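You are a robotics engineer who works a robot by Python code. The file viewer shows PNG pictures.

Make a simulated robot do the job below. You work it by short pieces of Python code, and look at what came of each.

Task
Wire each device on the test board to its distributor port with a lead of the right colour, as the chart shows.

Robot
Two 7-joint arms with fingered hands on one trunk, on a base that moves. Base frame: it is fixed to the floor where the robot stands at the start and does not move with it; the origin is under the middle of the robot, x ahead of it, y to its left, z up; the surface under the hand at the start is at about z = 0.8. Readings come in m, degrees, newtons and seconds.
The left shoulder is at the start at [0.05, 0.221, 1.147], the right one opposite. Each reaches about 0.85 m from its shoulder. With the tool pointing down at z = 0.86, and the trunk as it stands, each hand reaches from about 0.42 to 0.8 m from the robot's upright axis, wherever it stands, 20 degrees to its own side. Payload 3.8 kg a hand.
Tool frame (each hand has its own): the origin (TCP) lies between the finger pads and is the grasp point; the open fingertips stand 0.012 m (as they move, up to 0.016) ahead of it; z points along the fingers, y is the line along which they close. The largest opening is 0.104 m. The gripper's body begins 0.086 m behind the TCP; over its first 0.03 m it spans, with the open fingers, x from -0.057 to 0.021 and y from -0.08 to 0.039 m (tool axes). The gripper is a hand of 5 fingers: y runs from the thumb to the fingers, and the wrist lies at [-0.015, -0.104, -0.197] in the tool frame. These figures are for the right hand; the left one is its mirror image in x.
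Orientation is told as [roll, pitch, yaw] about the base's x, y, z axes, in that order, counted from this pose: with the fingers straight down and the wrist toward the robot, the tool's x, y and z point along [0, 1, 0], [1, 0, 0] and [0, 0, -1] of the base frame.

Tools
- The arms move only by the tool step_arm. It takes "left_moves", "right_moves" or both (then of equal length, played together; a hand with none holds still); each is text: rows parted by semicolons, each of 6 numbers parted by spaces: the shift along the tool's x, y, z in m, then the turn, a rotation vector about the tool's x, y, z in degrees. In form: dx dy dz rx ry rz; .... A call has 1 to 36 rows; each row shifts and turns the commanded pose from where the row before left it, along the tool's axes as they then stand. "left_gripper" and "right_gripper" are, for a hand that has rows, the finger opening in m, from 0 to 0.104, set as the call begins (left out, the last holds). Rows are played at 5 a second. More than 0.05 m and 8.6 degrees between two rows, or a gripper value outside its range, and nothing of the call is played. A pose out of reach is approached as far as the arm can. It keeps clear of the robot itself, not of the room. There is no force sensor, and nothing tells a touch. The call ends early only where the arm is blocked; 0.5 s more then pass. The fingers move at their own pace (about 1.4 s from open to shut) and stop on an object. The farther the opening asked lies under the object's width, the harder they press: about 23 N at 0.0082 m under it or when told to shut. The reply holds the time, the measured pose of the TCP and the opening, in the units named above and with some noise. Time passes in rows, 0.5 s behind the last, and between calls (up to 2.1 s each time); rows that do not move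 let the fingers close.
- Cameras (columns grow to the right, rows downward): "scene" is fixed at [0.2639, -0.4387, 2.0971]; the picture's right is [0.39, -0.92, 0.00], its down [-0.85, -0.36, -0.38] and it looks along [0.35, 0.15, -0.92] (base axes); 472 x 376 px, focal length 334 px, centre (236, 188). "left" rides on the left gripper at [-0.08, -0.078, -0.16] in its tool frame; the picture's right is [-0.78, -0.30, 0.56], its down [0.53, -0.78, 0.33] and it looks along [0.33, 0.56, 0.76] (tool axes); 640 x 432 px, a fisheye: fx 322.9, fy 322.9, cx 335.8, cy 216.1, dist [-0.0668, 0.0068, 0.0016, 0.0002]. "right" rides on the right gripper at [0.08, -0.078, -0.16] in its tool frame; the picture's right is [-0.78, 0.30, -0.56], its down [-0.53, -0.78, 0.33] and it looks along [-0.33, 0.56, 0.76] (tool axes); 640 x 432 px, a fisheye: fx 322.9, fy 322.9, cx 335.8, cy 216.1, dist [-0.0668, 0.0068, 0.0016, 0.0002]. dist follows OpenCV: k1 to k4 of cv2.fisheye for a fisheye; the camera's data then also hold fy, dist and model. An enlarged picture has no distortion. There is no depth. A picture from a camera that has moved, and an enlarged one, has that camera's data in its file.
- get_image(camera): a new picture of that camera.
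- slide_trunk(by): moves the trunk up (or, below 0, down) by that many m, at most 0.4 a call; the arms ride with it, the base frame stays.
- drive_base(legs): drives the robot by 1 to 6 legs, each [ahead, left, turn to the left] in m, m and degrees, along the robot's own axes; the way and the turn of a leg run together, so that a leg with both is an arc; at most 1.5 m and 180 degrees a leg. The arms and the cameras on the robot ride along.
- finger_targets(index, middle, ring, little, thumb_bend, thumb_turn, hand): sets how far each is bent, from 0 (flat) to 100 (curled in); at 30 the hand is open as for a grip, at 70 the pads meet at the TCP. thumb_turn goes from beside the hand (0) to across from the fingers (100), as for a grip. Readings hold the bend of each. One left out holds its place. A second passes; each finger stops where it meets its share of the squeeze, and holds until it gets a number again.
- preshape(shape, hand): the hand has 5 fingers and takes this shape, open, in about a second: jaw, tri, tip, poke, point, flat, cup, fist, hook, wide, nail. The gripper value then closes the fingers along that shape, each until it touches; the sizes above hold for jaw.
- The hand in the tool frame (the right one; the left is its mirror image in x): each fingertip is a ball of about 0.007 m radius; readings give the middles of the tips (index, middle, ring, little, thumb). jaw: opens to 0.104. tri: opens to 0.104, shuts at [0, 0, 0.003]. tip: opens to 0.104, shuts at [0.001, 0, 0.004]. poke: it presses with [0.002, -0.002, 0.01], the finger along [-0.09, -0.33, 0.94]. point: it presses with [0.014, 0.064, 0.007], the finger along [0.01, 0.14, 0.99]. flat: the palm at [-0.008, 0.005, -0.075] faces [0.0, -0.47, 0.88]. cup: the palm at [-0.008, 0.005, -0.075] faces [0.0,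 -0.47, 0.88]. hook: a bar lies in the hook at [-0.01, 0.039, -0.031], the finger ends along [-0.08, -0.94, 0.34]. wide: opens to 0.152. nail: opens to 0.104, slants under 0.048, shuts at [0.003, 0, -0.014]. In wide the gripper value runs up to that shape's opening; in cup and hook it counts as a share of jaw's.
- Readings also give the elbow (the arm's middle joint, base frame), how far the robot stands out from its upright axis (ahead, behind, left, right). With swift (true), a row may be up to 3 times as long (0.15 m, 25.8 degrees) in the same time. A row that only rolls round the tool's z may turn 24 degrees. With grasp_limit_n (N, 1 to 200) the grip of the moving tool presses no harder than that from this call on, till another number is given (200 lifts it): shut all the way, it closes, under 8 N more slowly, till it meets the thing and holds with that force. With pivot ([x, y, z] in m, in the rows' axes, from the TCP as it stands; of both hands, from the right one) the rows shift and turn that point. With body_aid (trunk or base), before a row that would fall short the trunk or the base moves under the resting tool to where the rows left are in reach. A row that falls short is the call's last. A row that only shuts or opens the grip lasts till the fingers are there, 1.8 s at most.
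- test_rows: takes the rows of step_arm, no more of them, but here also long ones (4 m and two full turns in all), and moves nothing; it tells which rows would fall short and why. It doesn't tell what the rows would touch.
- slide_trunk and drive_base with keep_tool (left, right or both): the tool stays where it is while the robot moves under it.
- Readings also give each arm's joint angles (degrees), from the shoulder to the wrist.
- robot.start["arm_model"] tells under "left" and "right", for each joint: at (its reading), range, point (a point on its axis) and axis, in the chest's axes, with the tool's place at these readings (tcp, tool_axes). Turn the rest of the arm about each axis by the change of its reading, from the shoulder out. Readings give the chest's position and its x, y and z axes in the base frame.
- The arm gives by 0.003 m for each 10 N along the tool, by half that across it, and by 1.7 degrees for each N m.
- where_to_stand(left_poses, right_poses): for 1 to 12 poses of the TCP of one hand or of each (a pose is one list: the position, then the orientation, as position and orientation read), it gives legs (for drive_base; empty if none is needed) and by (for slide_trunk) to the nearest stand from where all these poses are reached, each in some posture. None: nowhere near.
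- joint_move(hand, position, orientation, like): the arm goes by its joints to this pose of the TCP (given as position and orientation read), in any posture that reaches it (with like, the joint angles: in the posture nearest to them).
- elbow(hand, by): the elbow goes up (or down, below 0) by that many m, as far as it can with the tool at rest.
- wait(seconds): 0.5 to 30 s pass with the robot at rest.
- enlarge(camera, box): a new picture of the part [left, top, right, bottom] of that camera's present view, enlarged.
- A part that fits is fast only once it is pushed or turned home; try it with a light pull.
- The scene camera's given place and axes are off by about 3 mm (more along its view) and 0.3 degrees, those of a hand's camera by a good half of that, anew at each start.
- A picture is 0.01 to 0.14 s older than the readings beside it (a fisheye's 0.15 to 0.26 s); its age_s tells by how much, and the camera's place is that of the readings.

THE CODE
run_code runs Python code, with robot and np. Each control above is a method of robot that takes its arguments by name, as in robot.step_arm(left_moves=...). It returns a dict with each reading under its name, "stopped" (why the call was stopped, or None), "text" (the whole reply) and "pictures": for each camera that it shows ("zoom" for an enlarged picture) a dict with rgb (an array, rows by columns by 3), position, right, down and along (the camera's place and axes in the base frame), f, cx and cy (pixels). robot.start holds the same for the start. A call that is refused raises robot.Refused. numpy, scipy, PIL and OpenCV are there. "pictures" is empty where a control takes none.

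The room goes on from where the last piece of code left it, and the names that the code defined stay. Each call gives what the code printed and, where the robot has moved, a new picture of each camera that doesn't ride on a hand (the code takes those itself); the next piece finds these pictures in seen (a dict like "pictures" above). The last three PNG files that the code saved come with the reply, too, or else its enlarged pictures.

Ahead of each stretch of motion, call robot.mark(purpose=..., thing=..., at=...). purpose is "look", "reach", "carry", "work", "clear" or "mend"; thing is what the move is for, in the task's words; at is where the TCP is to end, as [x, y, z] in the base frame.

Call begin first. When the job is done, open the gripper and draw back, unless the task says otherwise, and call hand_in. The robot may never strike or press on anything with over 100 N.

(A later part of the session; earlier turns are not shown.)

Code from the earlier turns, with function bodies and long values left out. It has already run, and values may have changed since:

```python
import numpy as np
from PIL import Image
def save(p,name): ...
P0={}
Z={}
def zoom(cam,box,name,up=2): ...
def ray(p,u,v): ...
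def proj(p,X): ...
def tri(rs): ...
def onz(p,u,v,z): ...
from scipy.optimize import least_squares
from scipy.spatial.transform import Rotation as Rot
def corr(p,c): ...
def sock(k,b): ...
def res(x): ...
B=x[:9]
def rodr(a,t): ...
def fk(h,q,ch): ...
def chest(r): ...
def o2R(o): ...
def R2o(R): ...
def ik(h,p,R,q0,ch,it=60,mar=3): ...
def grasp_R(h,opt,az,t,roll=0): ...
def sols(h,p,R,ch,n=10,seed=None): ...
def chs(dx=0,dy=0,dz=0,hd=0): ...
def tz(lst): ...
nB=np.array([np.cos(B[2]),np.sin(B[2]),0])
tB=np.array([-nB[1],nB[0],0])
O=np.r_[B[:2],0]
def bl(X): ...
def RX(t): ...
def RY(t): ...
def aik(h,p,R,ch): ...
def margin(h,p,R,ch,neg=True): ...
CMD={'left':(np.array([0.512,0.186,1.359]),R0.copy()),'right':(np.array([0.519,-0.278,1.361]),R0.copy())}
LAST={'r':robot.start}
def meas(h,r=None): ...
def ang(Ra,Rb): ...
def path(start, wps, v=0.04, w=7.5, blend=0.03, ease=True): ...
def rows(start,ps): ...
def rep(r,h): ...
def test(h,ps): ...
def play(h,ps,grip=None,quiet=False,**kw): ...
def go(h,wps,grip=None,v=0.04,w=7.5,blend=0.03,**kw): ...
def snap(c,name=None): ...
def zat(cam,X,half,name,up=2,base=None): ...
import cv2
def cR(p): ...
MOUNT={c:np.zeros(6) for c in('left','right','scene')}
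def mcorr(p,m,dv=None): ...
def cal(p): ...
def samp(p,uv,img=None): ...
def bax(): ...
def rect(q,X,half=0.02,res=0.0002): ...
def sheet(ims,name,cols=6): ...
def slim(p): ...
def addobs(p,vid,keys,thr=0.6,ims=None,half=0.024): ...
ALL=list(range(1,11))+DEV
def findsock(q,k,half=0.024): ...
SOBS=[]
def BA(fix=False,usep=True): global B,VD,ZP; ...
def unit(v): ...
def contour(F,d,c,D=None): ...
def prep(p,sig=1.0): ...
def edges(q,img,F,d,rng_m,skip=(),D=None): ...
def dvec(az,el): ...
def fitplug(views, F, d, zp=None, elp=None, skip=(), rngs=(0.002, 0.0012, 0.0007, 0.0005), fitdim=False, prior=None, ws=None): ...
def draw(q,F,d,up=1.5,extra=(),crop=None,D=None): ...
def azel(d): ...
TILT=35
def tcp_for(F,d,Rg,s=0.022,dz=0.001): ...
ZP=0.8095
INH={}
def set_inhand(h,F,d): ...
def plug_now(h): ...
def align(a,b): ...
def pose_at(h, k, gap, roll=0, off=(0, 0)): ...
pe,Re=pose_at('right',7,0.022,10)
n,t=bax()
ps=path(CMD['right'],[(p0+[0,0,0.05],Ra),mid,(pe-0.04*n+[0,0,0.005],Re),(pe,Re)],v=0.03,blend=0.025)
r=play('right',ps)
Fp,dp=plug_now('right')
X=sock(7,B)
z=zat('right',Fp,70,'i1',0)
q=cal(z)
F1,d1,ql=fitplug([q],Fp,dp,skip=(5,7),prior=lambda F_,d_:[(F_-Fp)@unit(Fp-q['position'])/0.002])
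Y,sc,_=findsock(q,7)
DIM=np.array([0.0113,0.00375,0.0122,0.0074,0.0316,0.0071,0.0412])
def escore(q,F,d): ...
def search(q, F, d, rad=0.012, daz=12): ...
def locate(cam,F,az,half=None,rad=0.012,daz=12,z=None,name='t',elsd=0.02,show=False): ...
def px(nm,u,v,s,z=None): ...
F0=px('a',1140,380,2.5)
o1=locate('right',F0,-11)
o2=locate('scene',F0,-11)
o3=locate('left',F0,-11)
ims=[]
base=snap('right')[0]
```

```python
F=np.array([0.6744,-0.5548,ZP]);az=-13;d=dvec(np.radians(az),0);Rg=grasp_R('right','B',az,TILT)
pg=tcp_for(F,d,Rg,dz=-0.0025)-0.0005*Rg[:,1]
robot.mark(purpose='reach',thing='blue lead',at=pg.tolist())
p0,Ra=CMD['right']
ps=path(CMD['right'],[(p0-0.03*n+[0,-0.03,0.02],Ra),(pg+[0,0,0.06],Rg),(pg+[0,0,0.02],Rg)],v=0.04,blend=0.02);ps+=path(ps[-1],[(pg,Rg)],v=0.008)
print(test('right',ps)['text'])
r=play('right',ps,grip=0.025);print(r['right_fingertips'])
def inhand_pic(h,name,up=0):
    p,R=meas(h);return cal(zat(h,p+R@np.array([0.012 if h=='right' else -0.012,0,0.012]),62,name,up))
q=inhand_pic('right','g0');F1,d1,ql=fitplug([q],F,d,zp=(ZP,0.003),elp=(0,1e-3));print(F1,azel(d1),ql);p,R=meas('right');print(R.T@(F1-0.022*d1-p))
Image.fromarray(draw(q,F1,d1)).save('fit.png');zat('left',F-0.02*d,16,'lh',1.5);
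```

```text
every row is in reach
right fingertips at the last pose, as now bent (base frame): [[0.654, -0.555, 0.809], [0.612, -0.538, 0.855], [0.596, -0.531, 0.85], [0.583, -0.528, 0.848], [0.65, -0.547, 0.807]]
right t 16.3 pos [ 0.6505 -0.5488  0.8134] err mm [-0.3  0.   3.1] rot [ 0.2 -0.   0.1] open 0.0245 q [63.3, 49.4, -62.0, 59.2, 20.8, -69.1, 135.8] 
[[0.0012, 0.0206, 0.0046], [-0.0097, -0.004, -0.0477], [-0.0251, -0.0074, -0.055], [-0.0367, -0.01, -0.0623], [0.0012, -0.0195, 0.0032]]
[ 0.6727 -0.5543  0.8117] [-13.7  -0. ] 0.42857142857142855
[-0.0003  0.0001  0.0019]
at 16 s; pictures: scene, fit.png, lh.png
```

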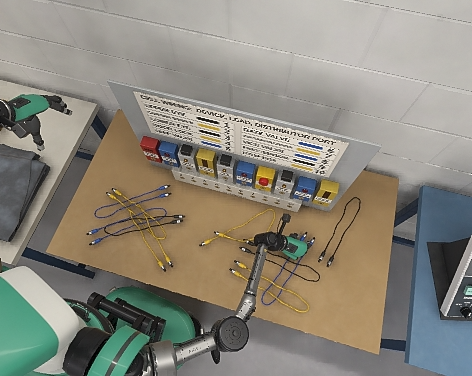

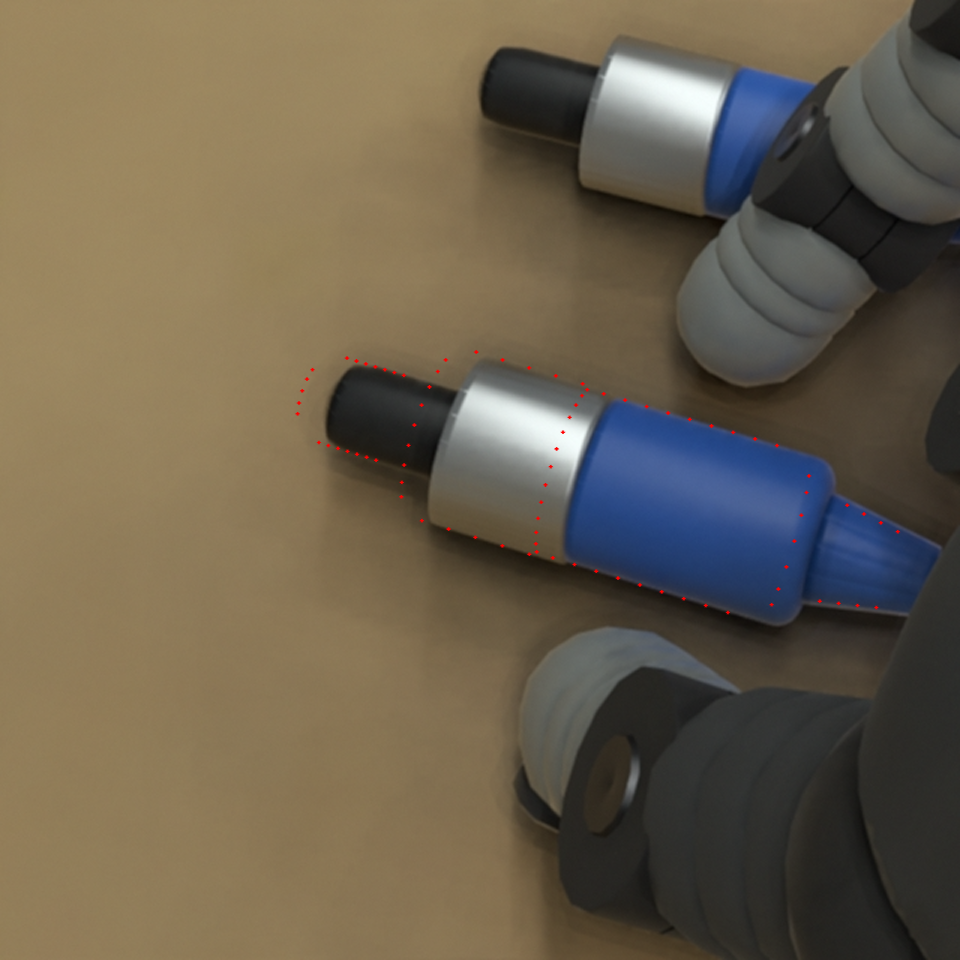

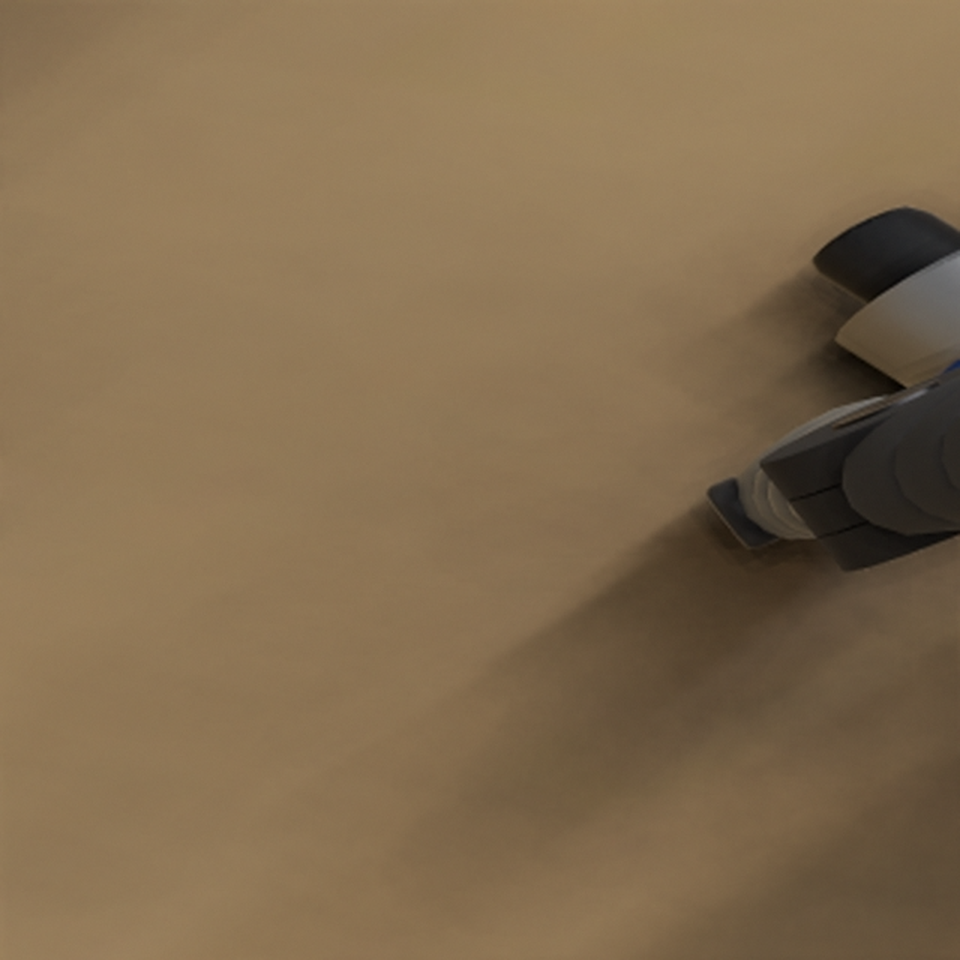

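```python
F1,d1=search(q,F,d,0.008,6);F1,d1,ql=fitplug([q],F1,d1,zp=(ZP,0.01),elp=(0,1e-3));print(F1,azel(d1),ql,R.T@(F1-0.022*d1-p))
o=locate('scene',F,az);sheet([draw(q,F1,d1,1),o[3]],'fit',2)
Fb=px('s4',722,358,2.5);print(Fb)
F2,d2=search(q,Fb,d,0.008,6);F2,d2,ql=fitplug([q],F2,d2,zp=(ZP,0.01),elp=(0,1e-3),skip=(5,6,7));print(F2,azel(d2),ql)
qq=o1[4];F2,d2=search(qq,Fb,d,0.008,6);F2,d2,ql=fitplug([qq],F2,d2,zp=(ZP,0.001),elp=(0,1e-3));print(F2,azel(d2),ql)
for p_,r_ in[(Z['g0'],LAST['r'])]:
    p,R=meas('right',r_);print(R.T@(p_['position']-p),R.T@cR(p_))
p,R=meas('right',robot.start);print(R.T@(P0['right']['position']-p),R.T@cR(P0['right']))
```

```text
[ 0.6703 -0.5539  0.8113] [-13.6  -0. ] 0.7976190476190477 [-0.0024  0.0003  0.0008]
scene F [ 0.6746 -0.5541  0.8095] [-13.1   0.8] ql 0.76
[ 0.668  -0.5896  0.8095]
[ 0.6622 -0.5895  0.81  ] [-12.6  -0. ] 0.5595238095238095
[ 0.6659 -0.5875  0.8125] [-12.8   0. ] 0.8809523809523809
[ 0.0781 -0.0779 -0.1605] [[-0.7758 -0.5359 -0.3331]
 [ 0.2969 -0.7758  0.5566]
 [-0.5567  0.3329  0.761 ]]
[ 0.0798 -0.0779 -0.1618] [[-0.7761 -0.5342 -0.3351]
 [ 0.2959 -0.7778  0.5546]
 [-0.5568  0.3313  0.7616]]
at 16 s; pictures: fit.png
```

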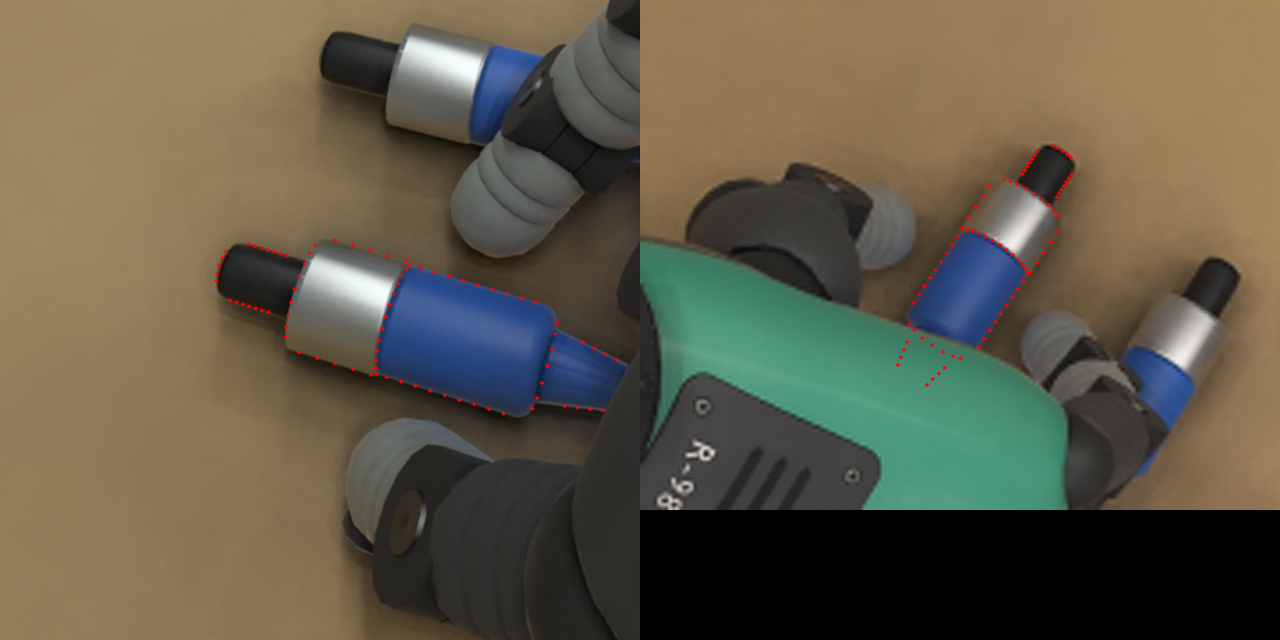

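```python
print(Z['g0']['age_s'],Z['g0']['position'])
q=inhand_pic('right','g0b');print(Z['g0b']['age_s'],Z['g0b']['position'])
F1,d1=search(q,F,d,0.008,6);F1,d1,ql=fitplug([q],F1,d1,zp=(ZP,0.01),elp=(0,1e-3));print(F1,azel(d1),ql)
print(robot.get_image(camera='right')['text'])
r_=robot.test_rows(right_moves='0 0 0 0 0 0');print(r_)
sheet([draw(q,F1,d1,1)],'fit',2)
```

```text
0.219 [ 0.6404 -0.4672  0.9899]
0.219 [ 0.6404 -0.4672  0.9899]
[ 0.6703 -0.5539  0.8113] [-13.6  -0. ] 0.8095238095238095
taken
{'stopped': None, 'text': 'every row is in reach\nright fingertips at the last pose, as now bent (base frame): [[0.65, -0.569, 0.808], [0.619, -0.537, 0.844], [0.602, -0.531, 0.841], [0.589, -0.526, 0.84], [0.658, -0.53, 0.809]]', 'every row is in reach': '', 'right fingertips at the last pose, as now bent (base frame)': [[0.65, -0.569, 0.808], [0.619, -0.537, 0.844], [0.602, -0.531, 0.841], [0.589, -0.526, 0.84], [0.658, -0.53, 0.809]], 'pictures': {}}
at 16 s; pictures: scene, fit.png
```

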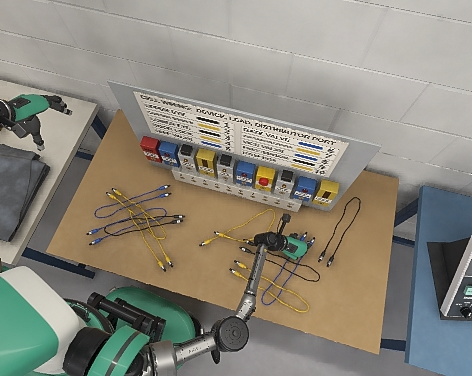

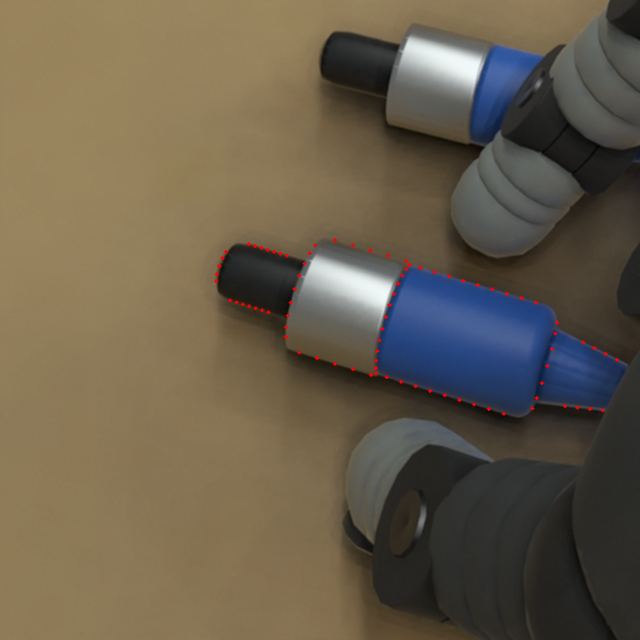

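```python
for nm,pts in[('g0b',[(500,213),(405,475)]),('g1',[(412,230),(368,385)]),('pr2',[(421,63),(360,255)])]:
    z=Z[nm];print(nm,z['f'],z['cx'],z['cy'])
    for u,v in pts: print('   ',cR(z).T@ray(z,u,v)[1])
base=snap('right','r')[0];print(cR(base).T@ray(base,338,248)[1],cR(base).T@ray(base,318,308)[1])
print(proj(cal(base),F),proj(cal(base),F+0.0113*d))
Image.fromarray(base['rgb'][200:350,240:390]).resize((900,900),Image.LANCZOS).save('a.png')
ims=[];SB=len(SOBS)
for k in[10,'GRIP','PART','RECV']:
    z=zat('right',sock(k,B),60,'t',0,base);Y,sc,im=findsock(cal(z),k);print(k,sc,None if Y is None else (bl(Y)-bl(sock(k,B)))*1e3)
```

```text
g0b 1525.5 502.8 49.6
    [-0.0018  0.1066  0.9943]
    [-0.0616  0.2682  0.9614]
g1 1455.8 425.2 37.6
    [-0.009   0.131   0.9914]
    [-0.0382  0.2319  0.972 ]
pr2 1061.1 417.7 -49.5
    [0.0031 0.1054 0.9944]
    [-0.0522  0.2754  0.9599]
[0.0068 0.0988 0.9951] [-0.0546  0.2822  0.9578]
Traceback (most recent call last):
  File "code30", line 6, in <module>
    print(proj(cal(base),F),proj(cal(base),F+0.0113*d))
               ~~~^^^^^^
  File "code15", line 12, in cal
    def cal(p): return mcorr(p,MOUNT[p['cam']])
                                     ~^^^^^^^
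KeyError: 'cam'
at 16 s; pictures: r.png
```

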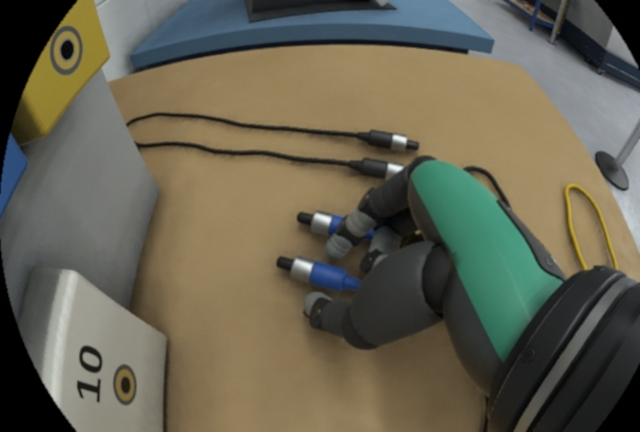

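```python
def snap(c,name=None):
    r=robot.get_image(camera=c);p=r['pictures'][c];p['cam']=c
    if name:save(p,name+'.png');Z[name]=p
    return p,r
base=snap('right')[0]
for k in[10,'RECV']:
    z=zat('right',sock(k,B),60,'t',0,base);q_=cal(z);Y,sc,im=findsock(q_,k,0.03);print(k,sc,None if Y is None else (bl(Y)-bl(sock(k,B)))*1e3, proj(cal(base),Y)-proj(cal(base),sock(k,B)))
print(proj(cal(base),F1)-proj(cal(base),F))
F0=px('s4',773,503,2.5);o=locate('right',F0,171);o2_=locate('scene',F0,171);print(proj(cal(base),o[0])-proj(cal(base),o2_[0]))
```

```text
10 0.9681237 [-0.0001 -0.3097 -5.9533] [6.3589 1.2617]
RECV 0.9706736 [-0.002  -4.1383 -1.5518] [ 6.4343 -1.9464]
[5.9044 0.6076]
right F [ 0.5999 -0.6388  0.8094] [170.7   0.6] ql 0.55
scene F [ 0.6039 -0.6387  0.8094] [171.   -0.5] ql 0.87
[5.0476 0.3173]
at 16 s; pictures: 128_zoom.png, 130_zoom.png, 132_zoom.png
```

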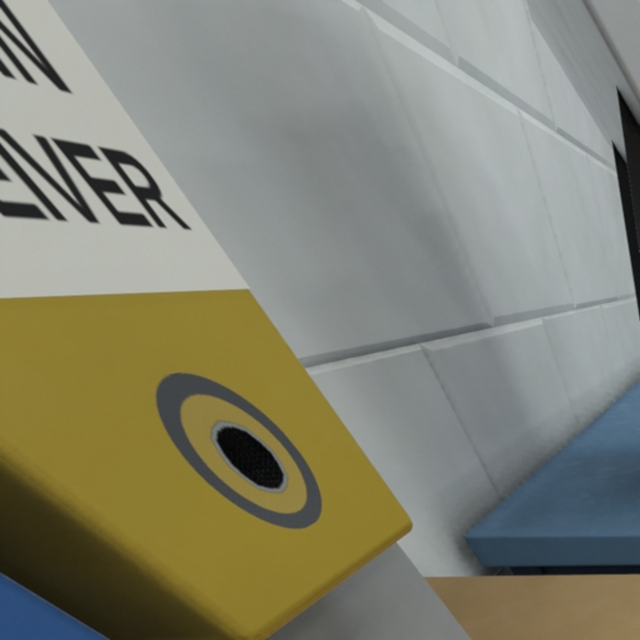

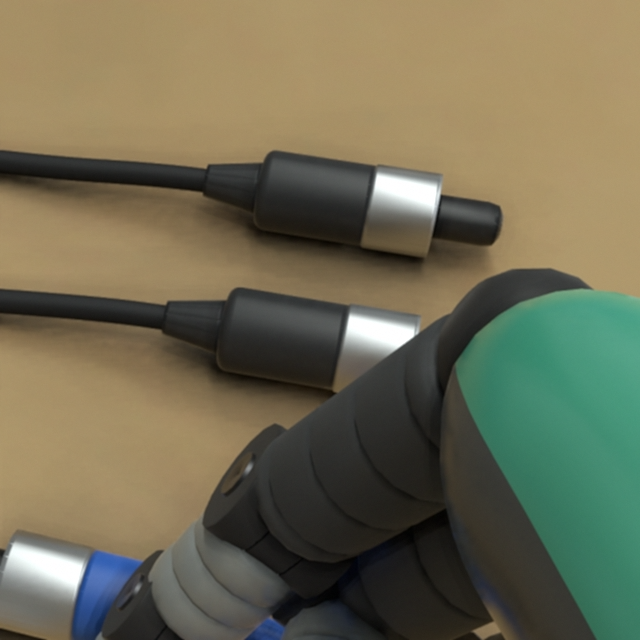

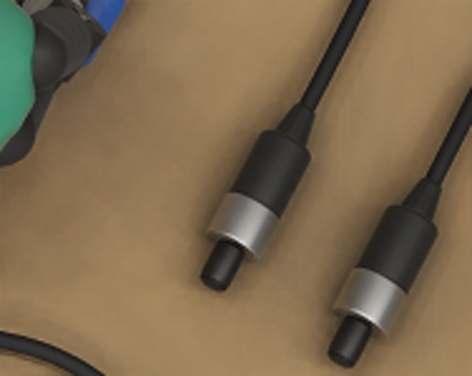

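```python
def plug_in_cam(h,name,guess=None,sd=0.01):
    # plug pose in the tool frame, from the hand camera with its nominal mount
    z=zat(h,meas(h)[0]+meas(h)[1]@np.array([0.012 if h=='right' else -0.012,0,0.012]),62,name,0);q=cal(z);p,R=tool_from_cam(h,z)
    Ft,dt=guess or INH[h];F_,d_=p+R@Ft,R@dt;F_,d_=search(q,F_,d_,0.006,9)
    F_,d_,ql=fitplug([q],F_,d_,skip=(5,7),rngs=(0.0012,0.0008,0.0005,0.0004));Ft,dt=R.T@(F_-p),R.T@d_
    return Ft,dt,ql,draw(q,F_,d_,1)
CM={}
for h in('left','right'):
    p,R=meas(h,robot.start);CM[h]=(R.T@(P0[h]['position']-p),Rot.from_matrix(R.T@cR(P0[h])).as_matrix());print(h,CM[h])
CM['right']=(np.array([0.079,-0.078,-0.1612]),CM['right'][1]);CM['left']=(np.array([-0.079,-0.078,-0.1605]),CM['left'][1])
def tool_from_cam(h,z):
    R=Rot.from_matrix(cR(z)@CM[h][1].T).as_matrix();return z['position']-R@CM[h][0],R
def hstate(h,Ft,dt):
    sg=1 if h=='right' else -1;t_=np.radians(TILT);d0=np.array([sg*np.cos(t_),0,np.sin(t_)]);u0=np.array([sg*np.sin(t_),0,-np.cos(t_)]);c=np.array([0,0,0.0035])
    s=(Ft-c)@dt;G=Ft-s*dt-c
    return 's %.1f up %.1f lat %.1f | pitch %.1f yaw %.1f | F(d,u,y) %s'%(s*1e3,G@u0*1e3,G[1]*1e3,np.degrees(np.arcsin(dt@u0)),np.degrees(np.arcsin(dt[1])),np.round(np.array([Ft@d0,Ft@u0,Ft[1]])*1e3,1))
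pg2=pg+[0,0,0.0015]
r=play('right',[(pg2,Rg)]*5,grip=0.0,grasp_limit_n=6);print(r['right_fingertips'])
ims=[]
o=plug_in_cam('right','h0');print(hstate('right',*o[:2]),o[2]);ims.append(o[3])
robot.mark(purpose='carry',thing='blue lead to port 8',at=(sock(8,B)-0.04*n).tolist())
r=play('right',[(pg2+[0,0,0.008],Rg),(pg2+[0,0,0.016],Rg)]);print(r['right_fingertips'])
o=plug_in_cam('right','h1');print(hstate('right',*o[:2]),o[2]);ims.append(o[3])
sheet(ims,'fit',2)
```

```text
left (array([-0.0798, -0.0776, -0.1585]), array([[-0.7771,  0.5332,  0.3345],
       [-0.2946, -0.7777,  0.5553],
       [ 0.5562,  0.333 ,  0.7614]]))
right (array([ 0.0798, -0.0779, -0.1618]), array([[-0.7761, -0.5342, -0.3351],
       [ 0.2959, -0.7777,  0.5546],
       [-0.5569,  0.3313,  0.7617]]))
right t 17.7 pos [ 0.6517 -0.5494  0.8117] err mm [ 0.9 -0.6 -0.1] rot [ 0.2 -0.   0.1] open 0.0075 q [63.3, 49.4, -62.0, 59.2, 20.8, -69.1, 135.7] 
[[0.0015, 0.01, 0.0044], [-0.0074, -0.0032, -0.0519], [-0.0248, -0.007, -0.0599], [-0.0355, -0.0087, -0.0656], [0.0, -0.0136, 0.0029]]
s 18.4 up -0.0 lat -2.1 | pitch -0.5 yaw -1.6 | F(d,u,y) [20.4 -3.1 -2.6] 0.5833333333333334
right t 18.9 pos [ 0.651  -0.5501  0.8279] err mm [ 0.2 -1.3  0.1] rot [ 0.2 -0.  -0. ] open 0.007 q [65.1, 50.9, -63.4, 61.2, 22.4, -70.5, 135.4] 
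[[0.001, 0.0103, 0.0035], [-0.0074, -0.0016, -0.0577], [-0.024, -0.0049, -0.0651], [-0.0368, -0.0052, -0.0699], [0.0, -0.0136, 0.0029]]
s 18.4 up 0.5 lat -2.6 | pitch -1.1 yaw -1.4 | F(d,u,y) [20.3 -2.7 -3.1] 0.5833333333333334
at 19 s; pictures: scene, fit.png
```

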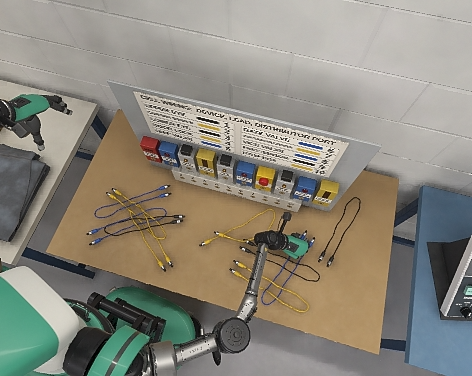

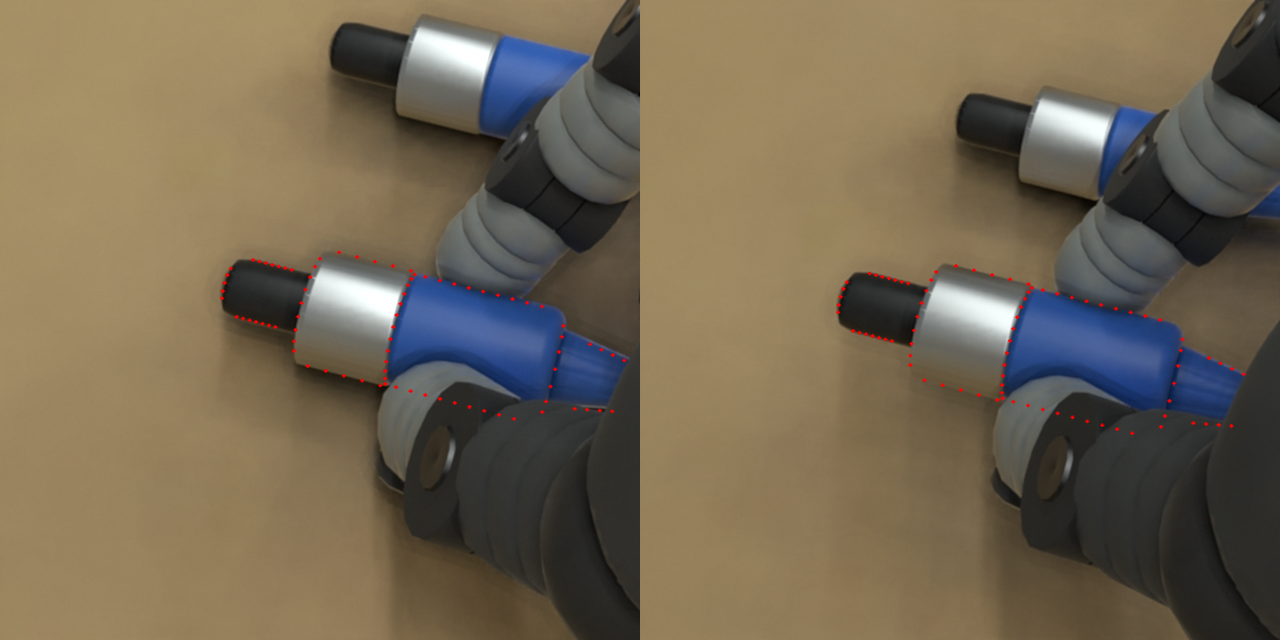

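```python
INH['right']=o[:2]
pe,Re=pose_at('right',8,0.022,0)
p0,Ra=CMD['right']
ps=path(CMD['right'],[(p0+[-0.005,0.02,0.03],Ra),(pe-0.03*n+[0,-0.01,0.005],Re),(pe,Re)],v=0.035,blend=0.02);print(len(ps))
robot.mark(purpose='carry',thing='blue lead to port 8',at=pe.tolist())
r=play('right',ps);print(r['right_fingertips'])
o=plug_in_cam('right','h2');print(hstate('right',*o[:2]),o[2]);sheet([o[3]],'fit',2)
zat('scene',sock(8,B)-0.02*n,16,'i2',2);
```

```text
8
right t 21.3 pos [ 0.6905 -0.3652  0.8552] err mm [ 0.3 -0.3  0.7] rot [ 0.2 -0.1  0.2] open 0.0075 q [66.7, 44.3, -65.9, 76.9, 19.1, -75.8, 133.8] 
[[0.0012, 0.0102, 0.0051], [-0.0074, -0.0016, -0.0577], [-0.0258, -0.004, -0.0648], [-0.0368, -0.0052, -0.0699], [0.0017, -0.0138, 0.0033]]
s 18.7 up 0.4 lat -2.0 | pitch 0.8 yaw -2.1 | F(d,u,y) [20.6 -2.2 -2.7] 0.5595238095238095
at 22 s; pictures: scene, fit.png, i2.png
```

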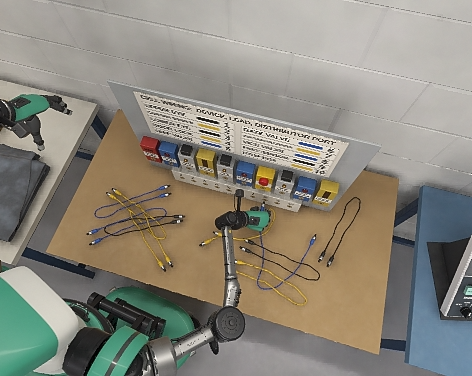

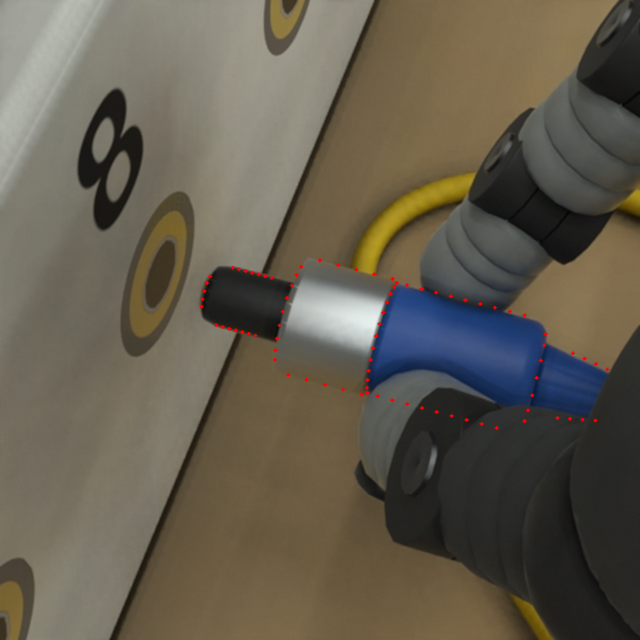

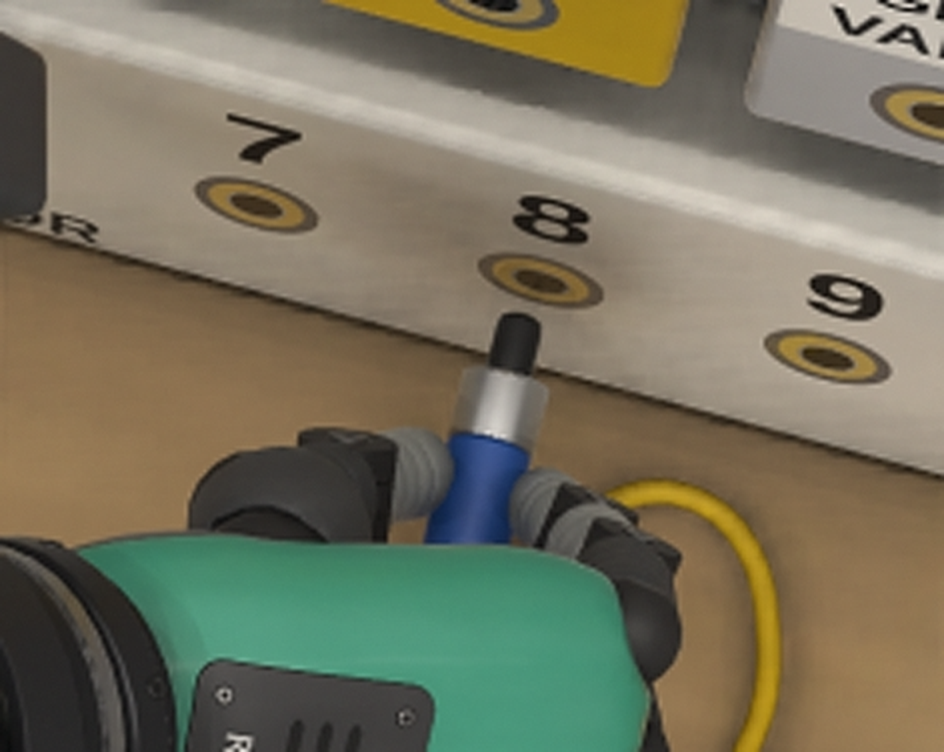

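```python
USED=set()
def anchor(cam,k,zs=None,rad=0.17,verbose=True):
    base=snap(cam)[0];ob=[];qb=cal(base);zs=list(zs or []);H,W=base['rgb'].shape[:2]
    def grab(z):
        q=cal(z);h_,w_=z['rgb'].shape[:2]
        for kk in ALL:
            X=sock(kk,B)
            if kk in USED or kk in [o[0] for o in ob] or np.linalg.norm(X-sock(k,B))>rad or (X-q['position'])@q['along']<0.02:continue
            u,v=proj(q,X)
            if not(25<u<w_-25 and 25<v<h_-25):continue
            Y,sc,_=findsock(q,kk,0.017)
            if Y is not None and sc>0.94:ob.append((kk,unit(Y-q['position']),sc))
    for z in zs:grab(z)
    if cam!='scene':
      for kk in sorted(ALL,key=lambda a:np.linalg.norm(sock(a,B)-sock(k,B))):
        X=sock(kk,B)
        if kk in USED or kk in [o[0] for o in ob] or np.linalg.norm(X-sock(k,B))>rad:continue
        u,v=proj(qb,X)
        if 45<u<W-45 and 30<v<H-30 and np.hypot(u-336,v-216)<300:grab(zat(cam,X,55,'t',0,base))
    o=qb['position'];sp,sr=(0.0002,1e-3) if cam=='scene' else (0.0015,0.008)
    def f(x):
        R=Rot.from_rotvec(x[3:]).as_matrix();r=[np.cross(sock(kk,B)-o-x[:3],R@dd)/(0.00005 if kk==k else 0.00015) for kk,dd,sc in ob]
        return np.concatenate(r+[x[:3]/sp,x[3:]/sr])
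    s=least_squares(f,np.zeros(6),x_scale=1e-3,loss='soft_l1')
    if verbose:print(cam,'anchor',[o_[0] for o_ in ob],np.round(s.x[:3]*1e3,1),np.round(np.degrees(s.x[3:]),2),'cost %.1f'%s.cost)
    return s.x
def relb(k,X): return (bl(X)-bl(sock(k,B)))*1e3
def measure(h,k,second=('scene',),show='fit',skip=(5,7)):
    global nB,tB,O
    nB,tB=bax();O=np.r_[B[:2],0]
    Fp,dp=plug_now(h);z=zat(h,Fp+0.002*dp,62,'m_'+h,0);dv=anchor(h,k,[z]);q=mcorr(z,MOUNT[h],dv)
    p,R=tool_from_cam(h,z);Rd=Rot.from_rotvec(dv[3:]).as_matrix();p=z['position']+dv[:3]+Rd@(p-z['position']);R=Rd@R
    F_,d_=search(q,p+R@INH[h][0],R@INH[h][1],0.005,6);F_,d_,ql=fitplug([q],F_,d_,skip=skip,rngs=(0.0012,0.0008,0.0005,0.0004))
    def pr(t,F_,d_,ql):print(t,'ring',np.round(relb(k,F_),1),'tip',np.round(relb(k,F_+DIM[0]*d_),1),'az/el',np.round(azel(d_)-[np.degrees(B[2]),0],1),'ql %.2f'%ql)
    pr('mono',F_,d_,ql);V=[q]
    for c in second:
        base=snap(c)[0];hf=max(14,np.abs(proj(base,F_+[0.04,0.04,0])-proj(base,F_)).max())
        z2=zat(c,F_,hf if c!='scene' else 22,'m_'+c,0,base);V.append(mcorr(z2,MOUNT[c],anchor(c,k,[z2])))
    if second:
        F_,d_,ql=fitplug(V,F_,d_,skip=skip,rngs=(0.0015,0.001,0.0006,0.0005),ws=[1]+[0.7]*len(second));pr('both',F_,d_,ql)
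    Ft,dt=R.T@(F_-p),R.T@d_;print(hstate(h,Ft,dt));INH[h]=(Ft,dt)
    X=sock(k,B);ax=[X-nB*s for s in(0,0.003,0.006,0.009)]
    sheet([draw(v,F_,d_,640/v['rgb'].shape[0],extra=ax) for v in V],show,3)
    return F_,d_,(p,R)
M_=measure('right',8)
```

```text
right anchor [8, 7, 9, 10, 'STOP', 'GRIP', 5, 6, 'LOWER'] [1.6 1.6 0.8] [-0.01  0.06  0.06] cost 1.5
mono ring [-19.8   1.6   2.6] tip [-8.5  1.7  3.1] az/el [0.7 2.1] ql 0.52
scene anchor [7, 8, 9, 'STOP', 'GRIP'] [ 0.  0. -0.] [0.   0.   0.01] cost 1.2
both ring [-19.5   1.1   1.7] tip [-8.2  1.3  2.2] az/el [0.7 2.9] ql 0.55
s 18.9 up -0.5 lat -1.7 | pitch 1.6 yaw -2.0 | F(d,u,y) [20.8 -2.9 -2.4]
at 22 s; pictures: fit.png
```

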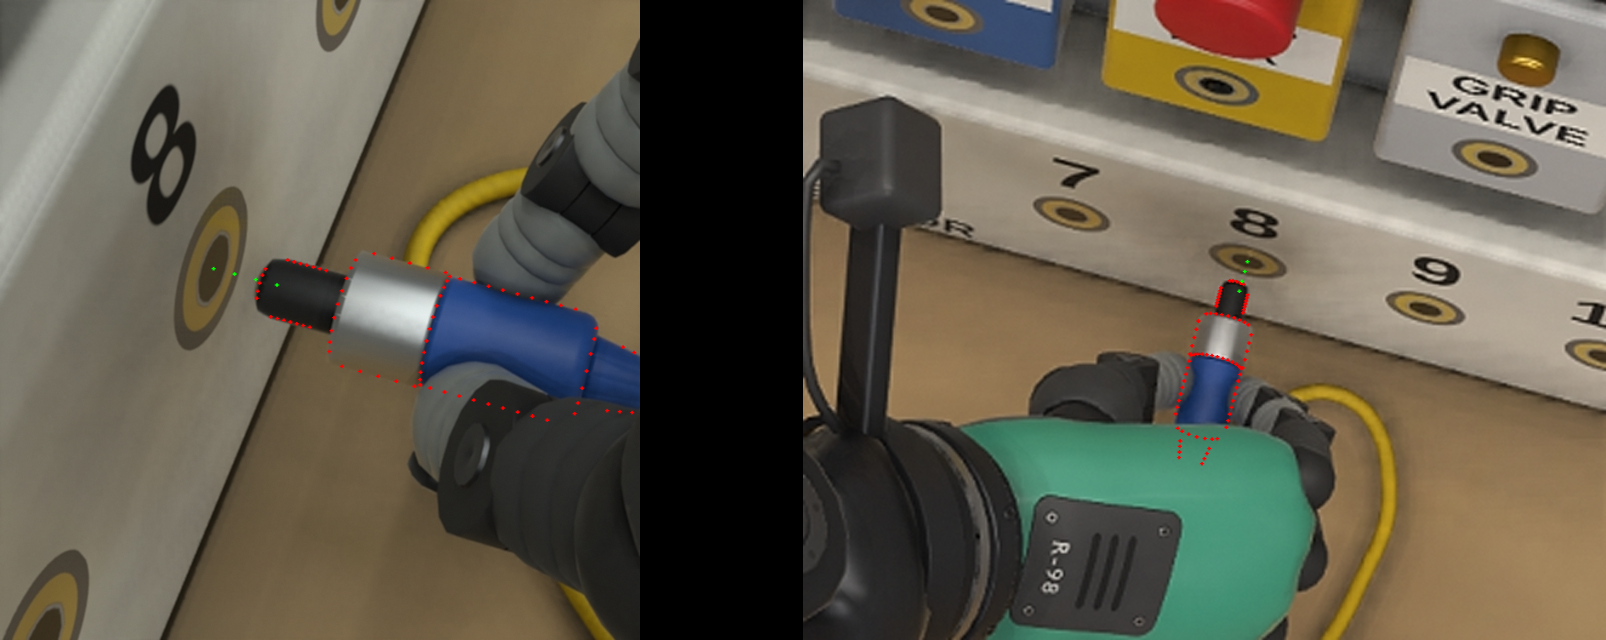

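```python
def corrected(h,k,M_,gap,gain=1.0,off=(0,0)):
    F_,d_=M_[:2];n,t=bax();Rc=Rot.from_rotvec(gain*Rot.from_matrix(align(d_,n)).as_rotvec()).as_matrix();tip=F_+DIM[0]*d_
    goal=sock(k,B)-(gap-DIM[0])*n+off[0]*t+[0,0,off[1]];pt=M_[2][0]
    return CMD[h][0]+(goal+Rc@(pt-tip)-pt),Rc@CMD[h][1]
pe,Re=corrected('right',8,M_,0.0135,0.8)
robot.mark(purpose='work',thing='blue plug into port 8',at=(pe+0.0135*n).tolist())
r=play('right',path(CMD['right'],[(pe,Re)],v=0.005))
M_=measure('right',8)
```

```text
right t 22.9 pos [ 0.6969 -0.3657  0.8551] err mm [ 0.5 -0.6  1.5] rot [0.  0.2 0.1] open 0.0075 q [68.4, 41.7, -65.8, 72.5, 20.4, -76.9, 130.6] 
right anchor [7, 9, 10, 'STOP', 'GRIP', 5, 6, 'LOWER'] [1.  0.2 0.9] [ 0.27 -0.27 -0.09] cost 0.9
mono ring [-12.9  -0.4   1.2] tip [-1.6 -0.5  1.3] az/el [-0.1  0.2] ql 0.57
scene anchor [7, 9, 'LOWER', 'STOP', 'GRIP'] [ 0. -0. -0.] [ 0.01  0.   -0.01] cost 0.9
both ring [-12.9  -0.7   0.6] tip [-1.6 -0.6  0.8] az/el [0.1 0.9] ql 0.40
s 18.7 up -0.4 lat -1.8 | pitch 2.0 yaw -2.1 | F(d,u,y) [20.7 -2.6 -2.5]
at 23 s; pictures: scene, fit.png
```

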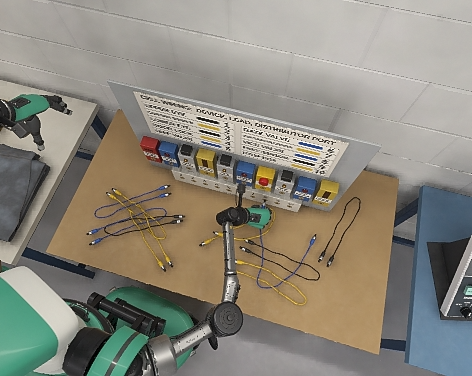

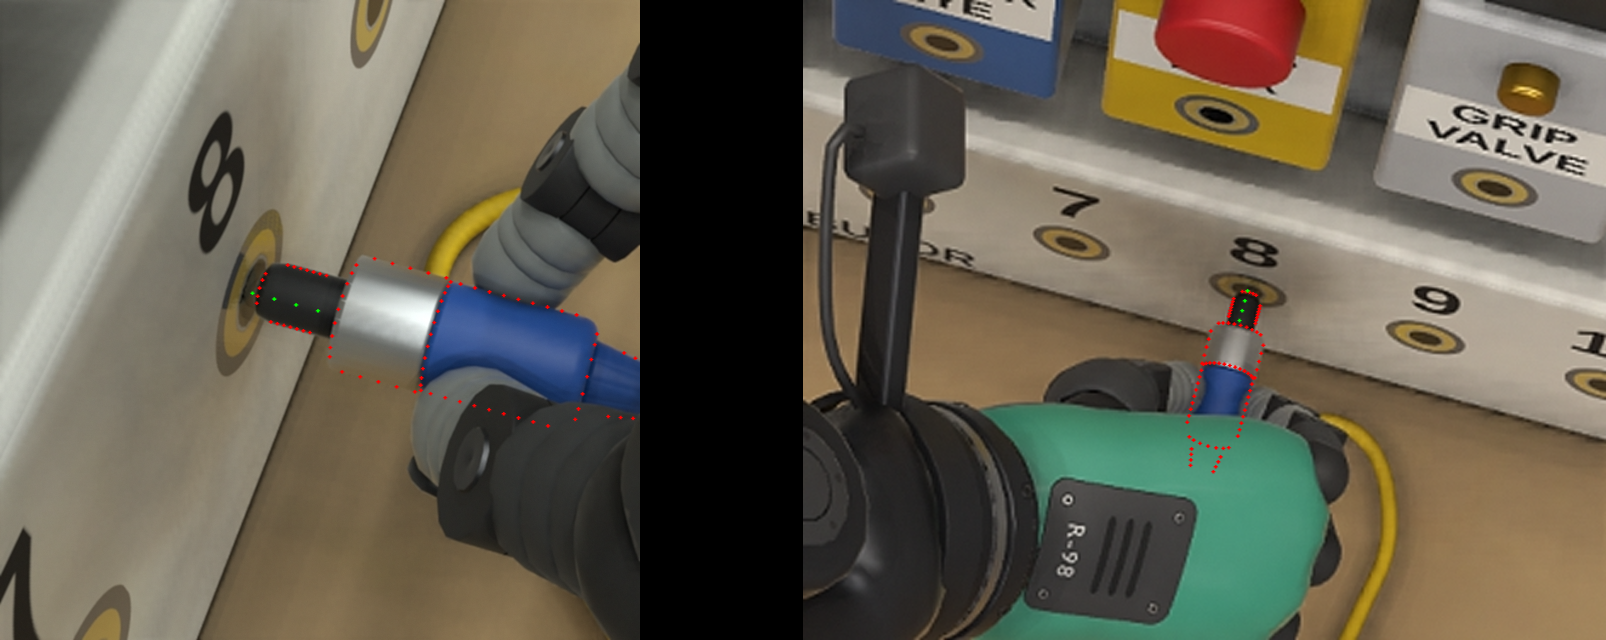

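```python
p1,R1_=corrected('right',8,M_,0.012,0.5)
ps=[(p1,R1_)]+path((p1,R1_),[(p1+0.012*n,R1_)],v=0.003,ease=False)
r=play('right',ps);print(r['right_fingertips'])
def measure_in(h,k,show='fit',second=('scene',)):
    Fp,dp=plug_now(h);z=zat(h,Fp+0.002*dp,62,'m_'+h,0);dv=anchor(h,k,[z]);q=mcorr(z,MOUNT[h],dv);n,t=bax();X=sock(k,B)
    p,R=tool_from_cam(h,z);Rd=Rot.from_rotvec(dv[3:]).as_matrix();p=z['position']+dv[:3]+Rd@(p-z['position']);R=Rd@R
    best=None
    for g in np.arange(-0.002,0.0125,0.0015):
        F_,d_,ql=fitplug([q],X-g*n,n,skip=(0,1,7),rngs=(0.001,0.0005),prior=lambda F_,d_:np.r_[(F_-X)@t/0.0005,(F_[2]-X[2])/0.0005,(d_-n)/0.05])
        if best is None or ql>best[2]:best=(F_,d_,ql)
    F_,d_,ql=best;print('ring',np.round(relb(k,F_),1),'az/el',np.round(azel(d_)-[np.degrees(B[2]),0],1),'ql %.2f'%ql,hstate(h,R.T@(F_-p),R.T@d_))
    V=[q]+[cal(zat(c,X-0.01*n,16,'m_'+c,0)) for c in second]
    sheet([draw(q,F_,d_,1)]+[cv2.resize(v['rgb'],None,fx=640/v['rgb'].shape[0],fy=640/v['rgb'].shape[0],interpolation=cv2.INTER_CUBIC) for v in V[1:]],show,3)
    return F_,d_,(p,R)
M_=measure_in('right',8)
```

```text
right t 24.6 pos [ 0.7054 -0.3645  0.8546] err mm [-3.7 -1.6  1.5] rot [0.2 0.1 0. ] open 0.0076 q [69.5, 38.9, -65.7, 67.9, 20.3, -76.0, 129.0] 
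[[0.0012, 0.0102, 0.0051], [-0.0074, -0.0016, -0.0577], [-0.0258, -0.004, -0.0648], [-0.0368, -0.0052, -0.0699], [-0.0011, -0.0124, 0.0017]]
right anchor [7, 9, 'GRIP', 5, 'LOWER'] [1.4 1.7 2.1] [ 0.05 -0.01  0.04] cost 2.2
ring [-6.7 -0.3 -0.1] az/el [ 0.6 -1.7] ql 0.32 s 14.5 up -0.6 lat -2.2 | pitch 0.1 yaw -2.5 | F(d,u,y) [16.4 -3.5 -2.9]
at 28 s; pictures: scene, fit.png
```

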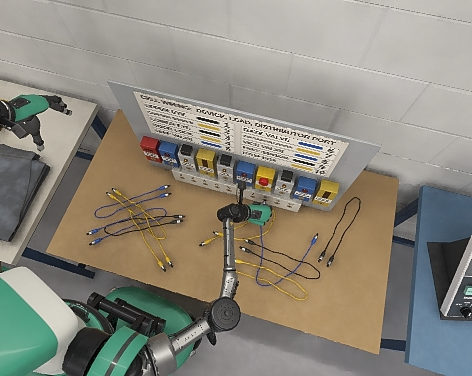

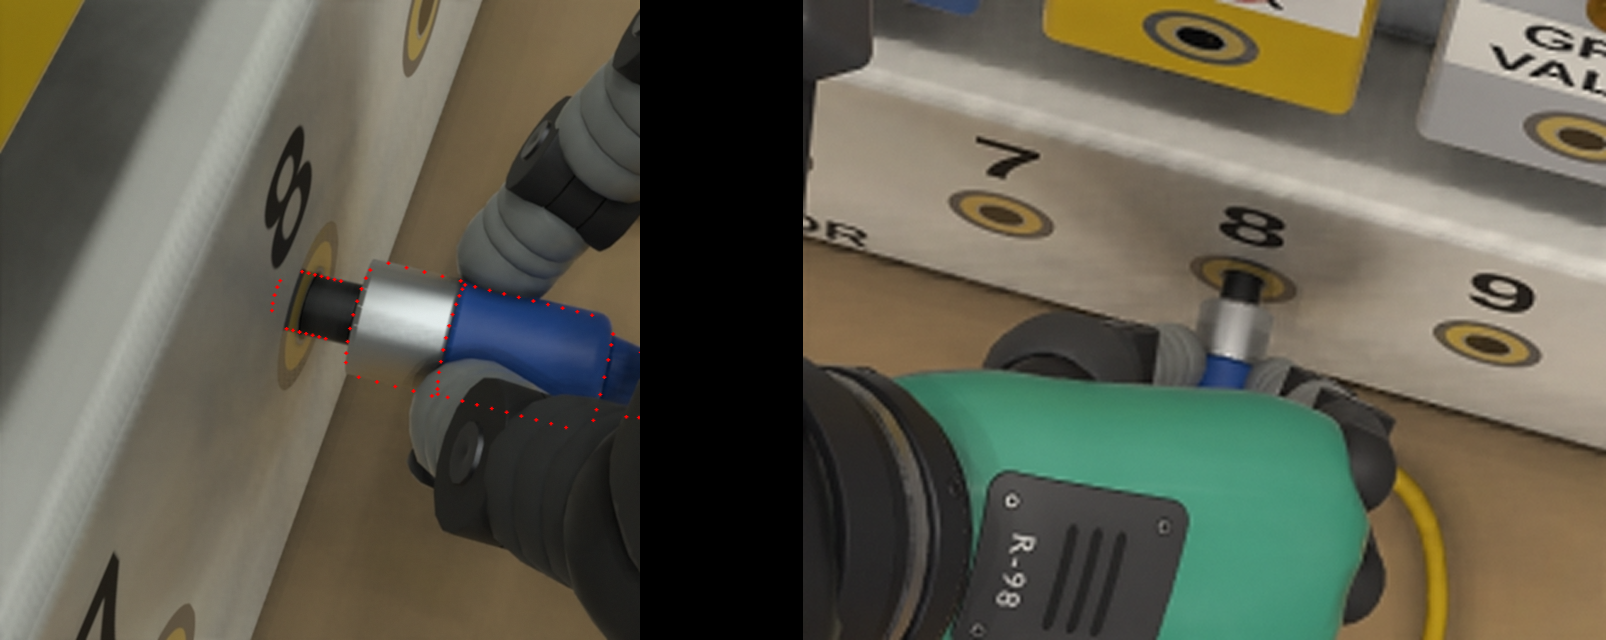

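```python
p1,R1_=CMD['right']
r=play('right',[(p1,R1_),(p1+0.003*n,R1_),(p1+0.006*n,R1_),(p1+0.009*n,R1_)],grip=0.0,grasp_limit_n=18);print(r['right_fingertips'])
M_=measure_in('right',8)
```

```text
right t 29.6 pos [ 0.7152 -0.364   0.8609] err mm [-2.8 -2.2  7.8] rot [ 0.1 -0.3  0. ] open 0.006 q [70.5, 37.2, -65.4, 65.0, 20.1, -75.2, 128.1] 
[[0.002, 0.0052, 0.003], [-0.0074, -0.0016, -0.0577], [-0.0252, -0.0045, -0.0663], [-0.0368, -0.0052, -0.0699], [-0.0002, -0.0072, 0.0011]]
right anchor [7, 9, 10, 'STOP', 'GRIP'] [-0.2  0.7 -0.5] [0.14 0.   0.1 ] cost 0.5
ring [0.6 0.  0.2] az/el [ 0.2 -0.9] ql 0.21 s 16.0 up -4.1 lat -2.6 | pitch 0.6 yaw -2.2 | F(d,u,y) [17.9 -6.8 -3.2]
at 30 s; pictures: scene, fit.png
```

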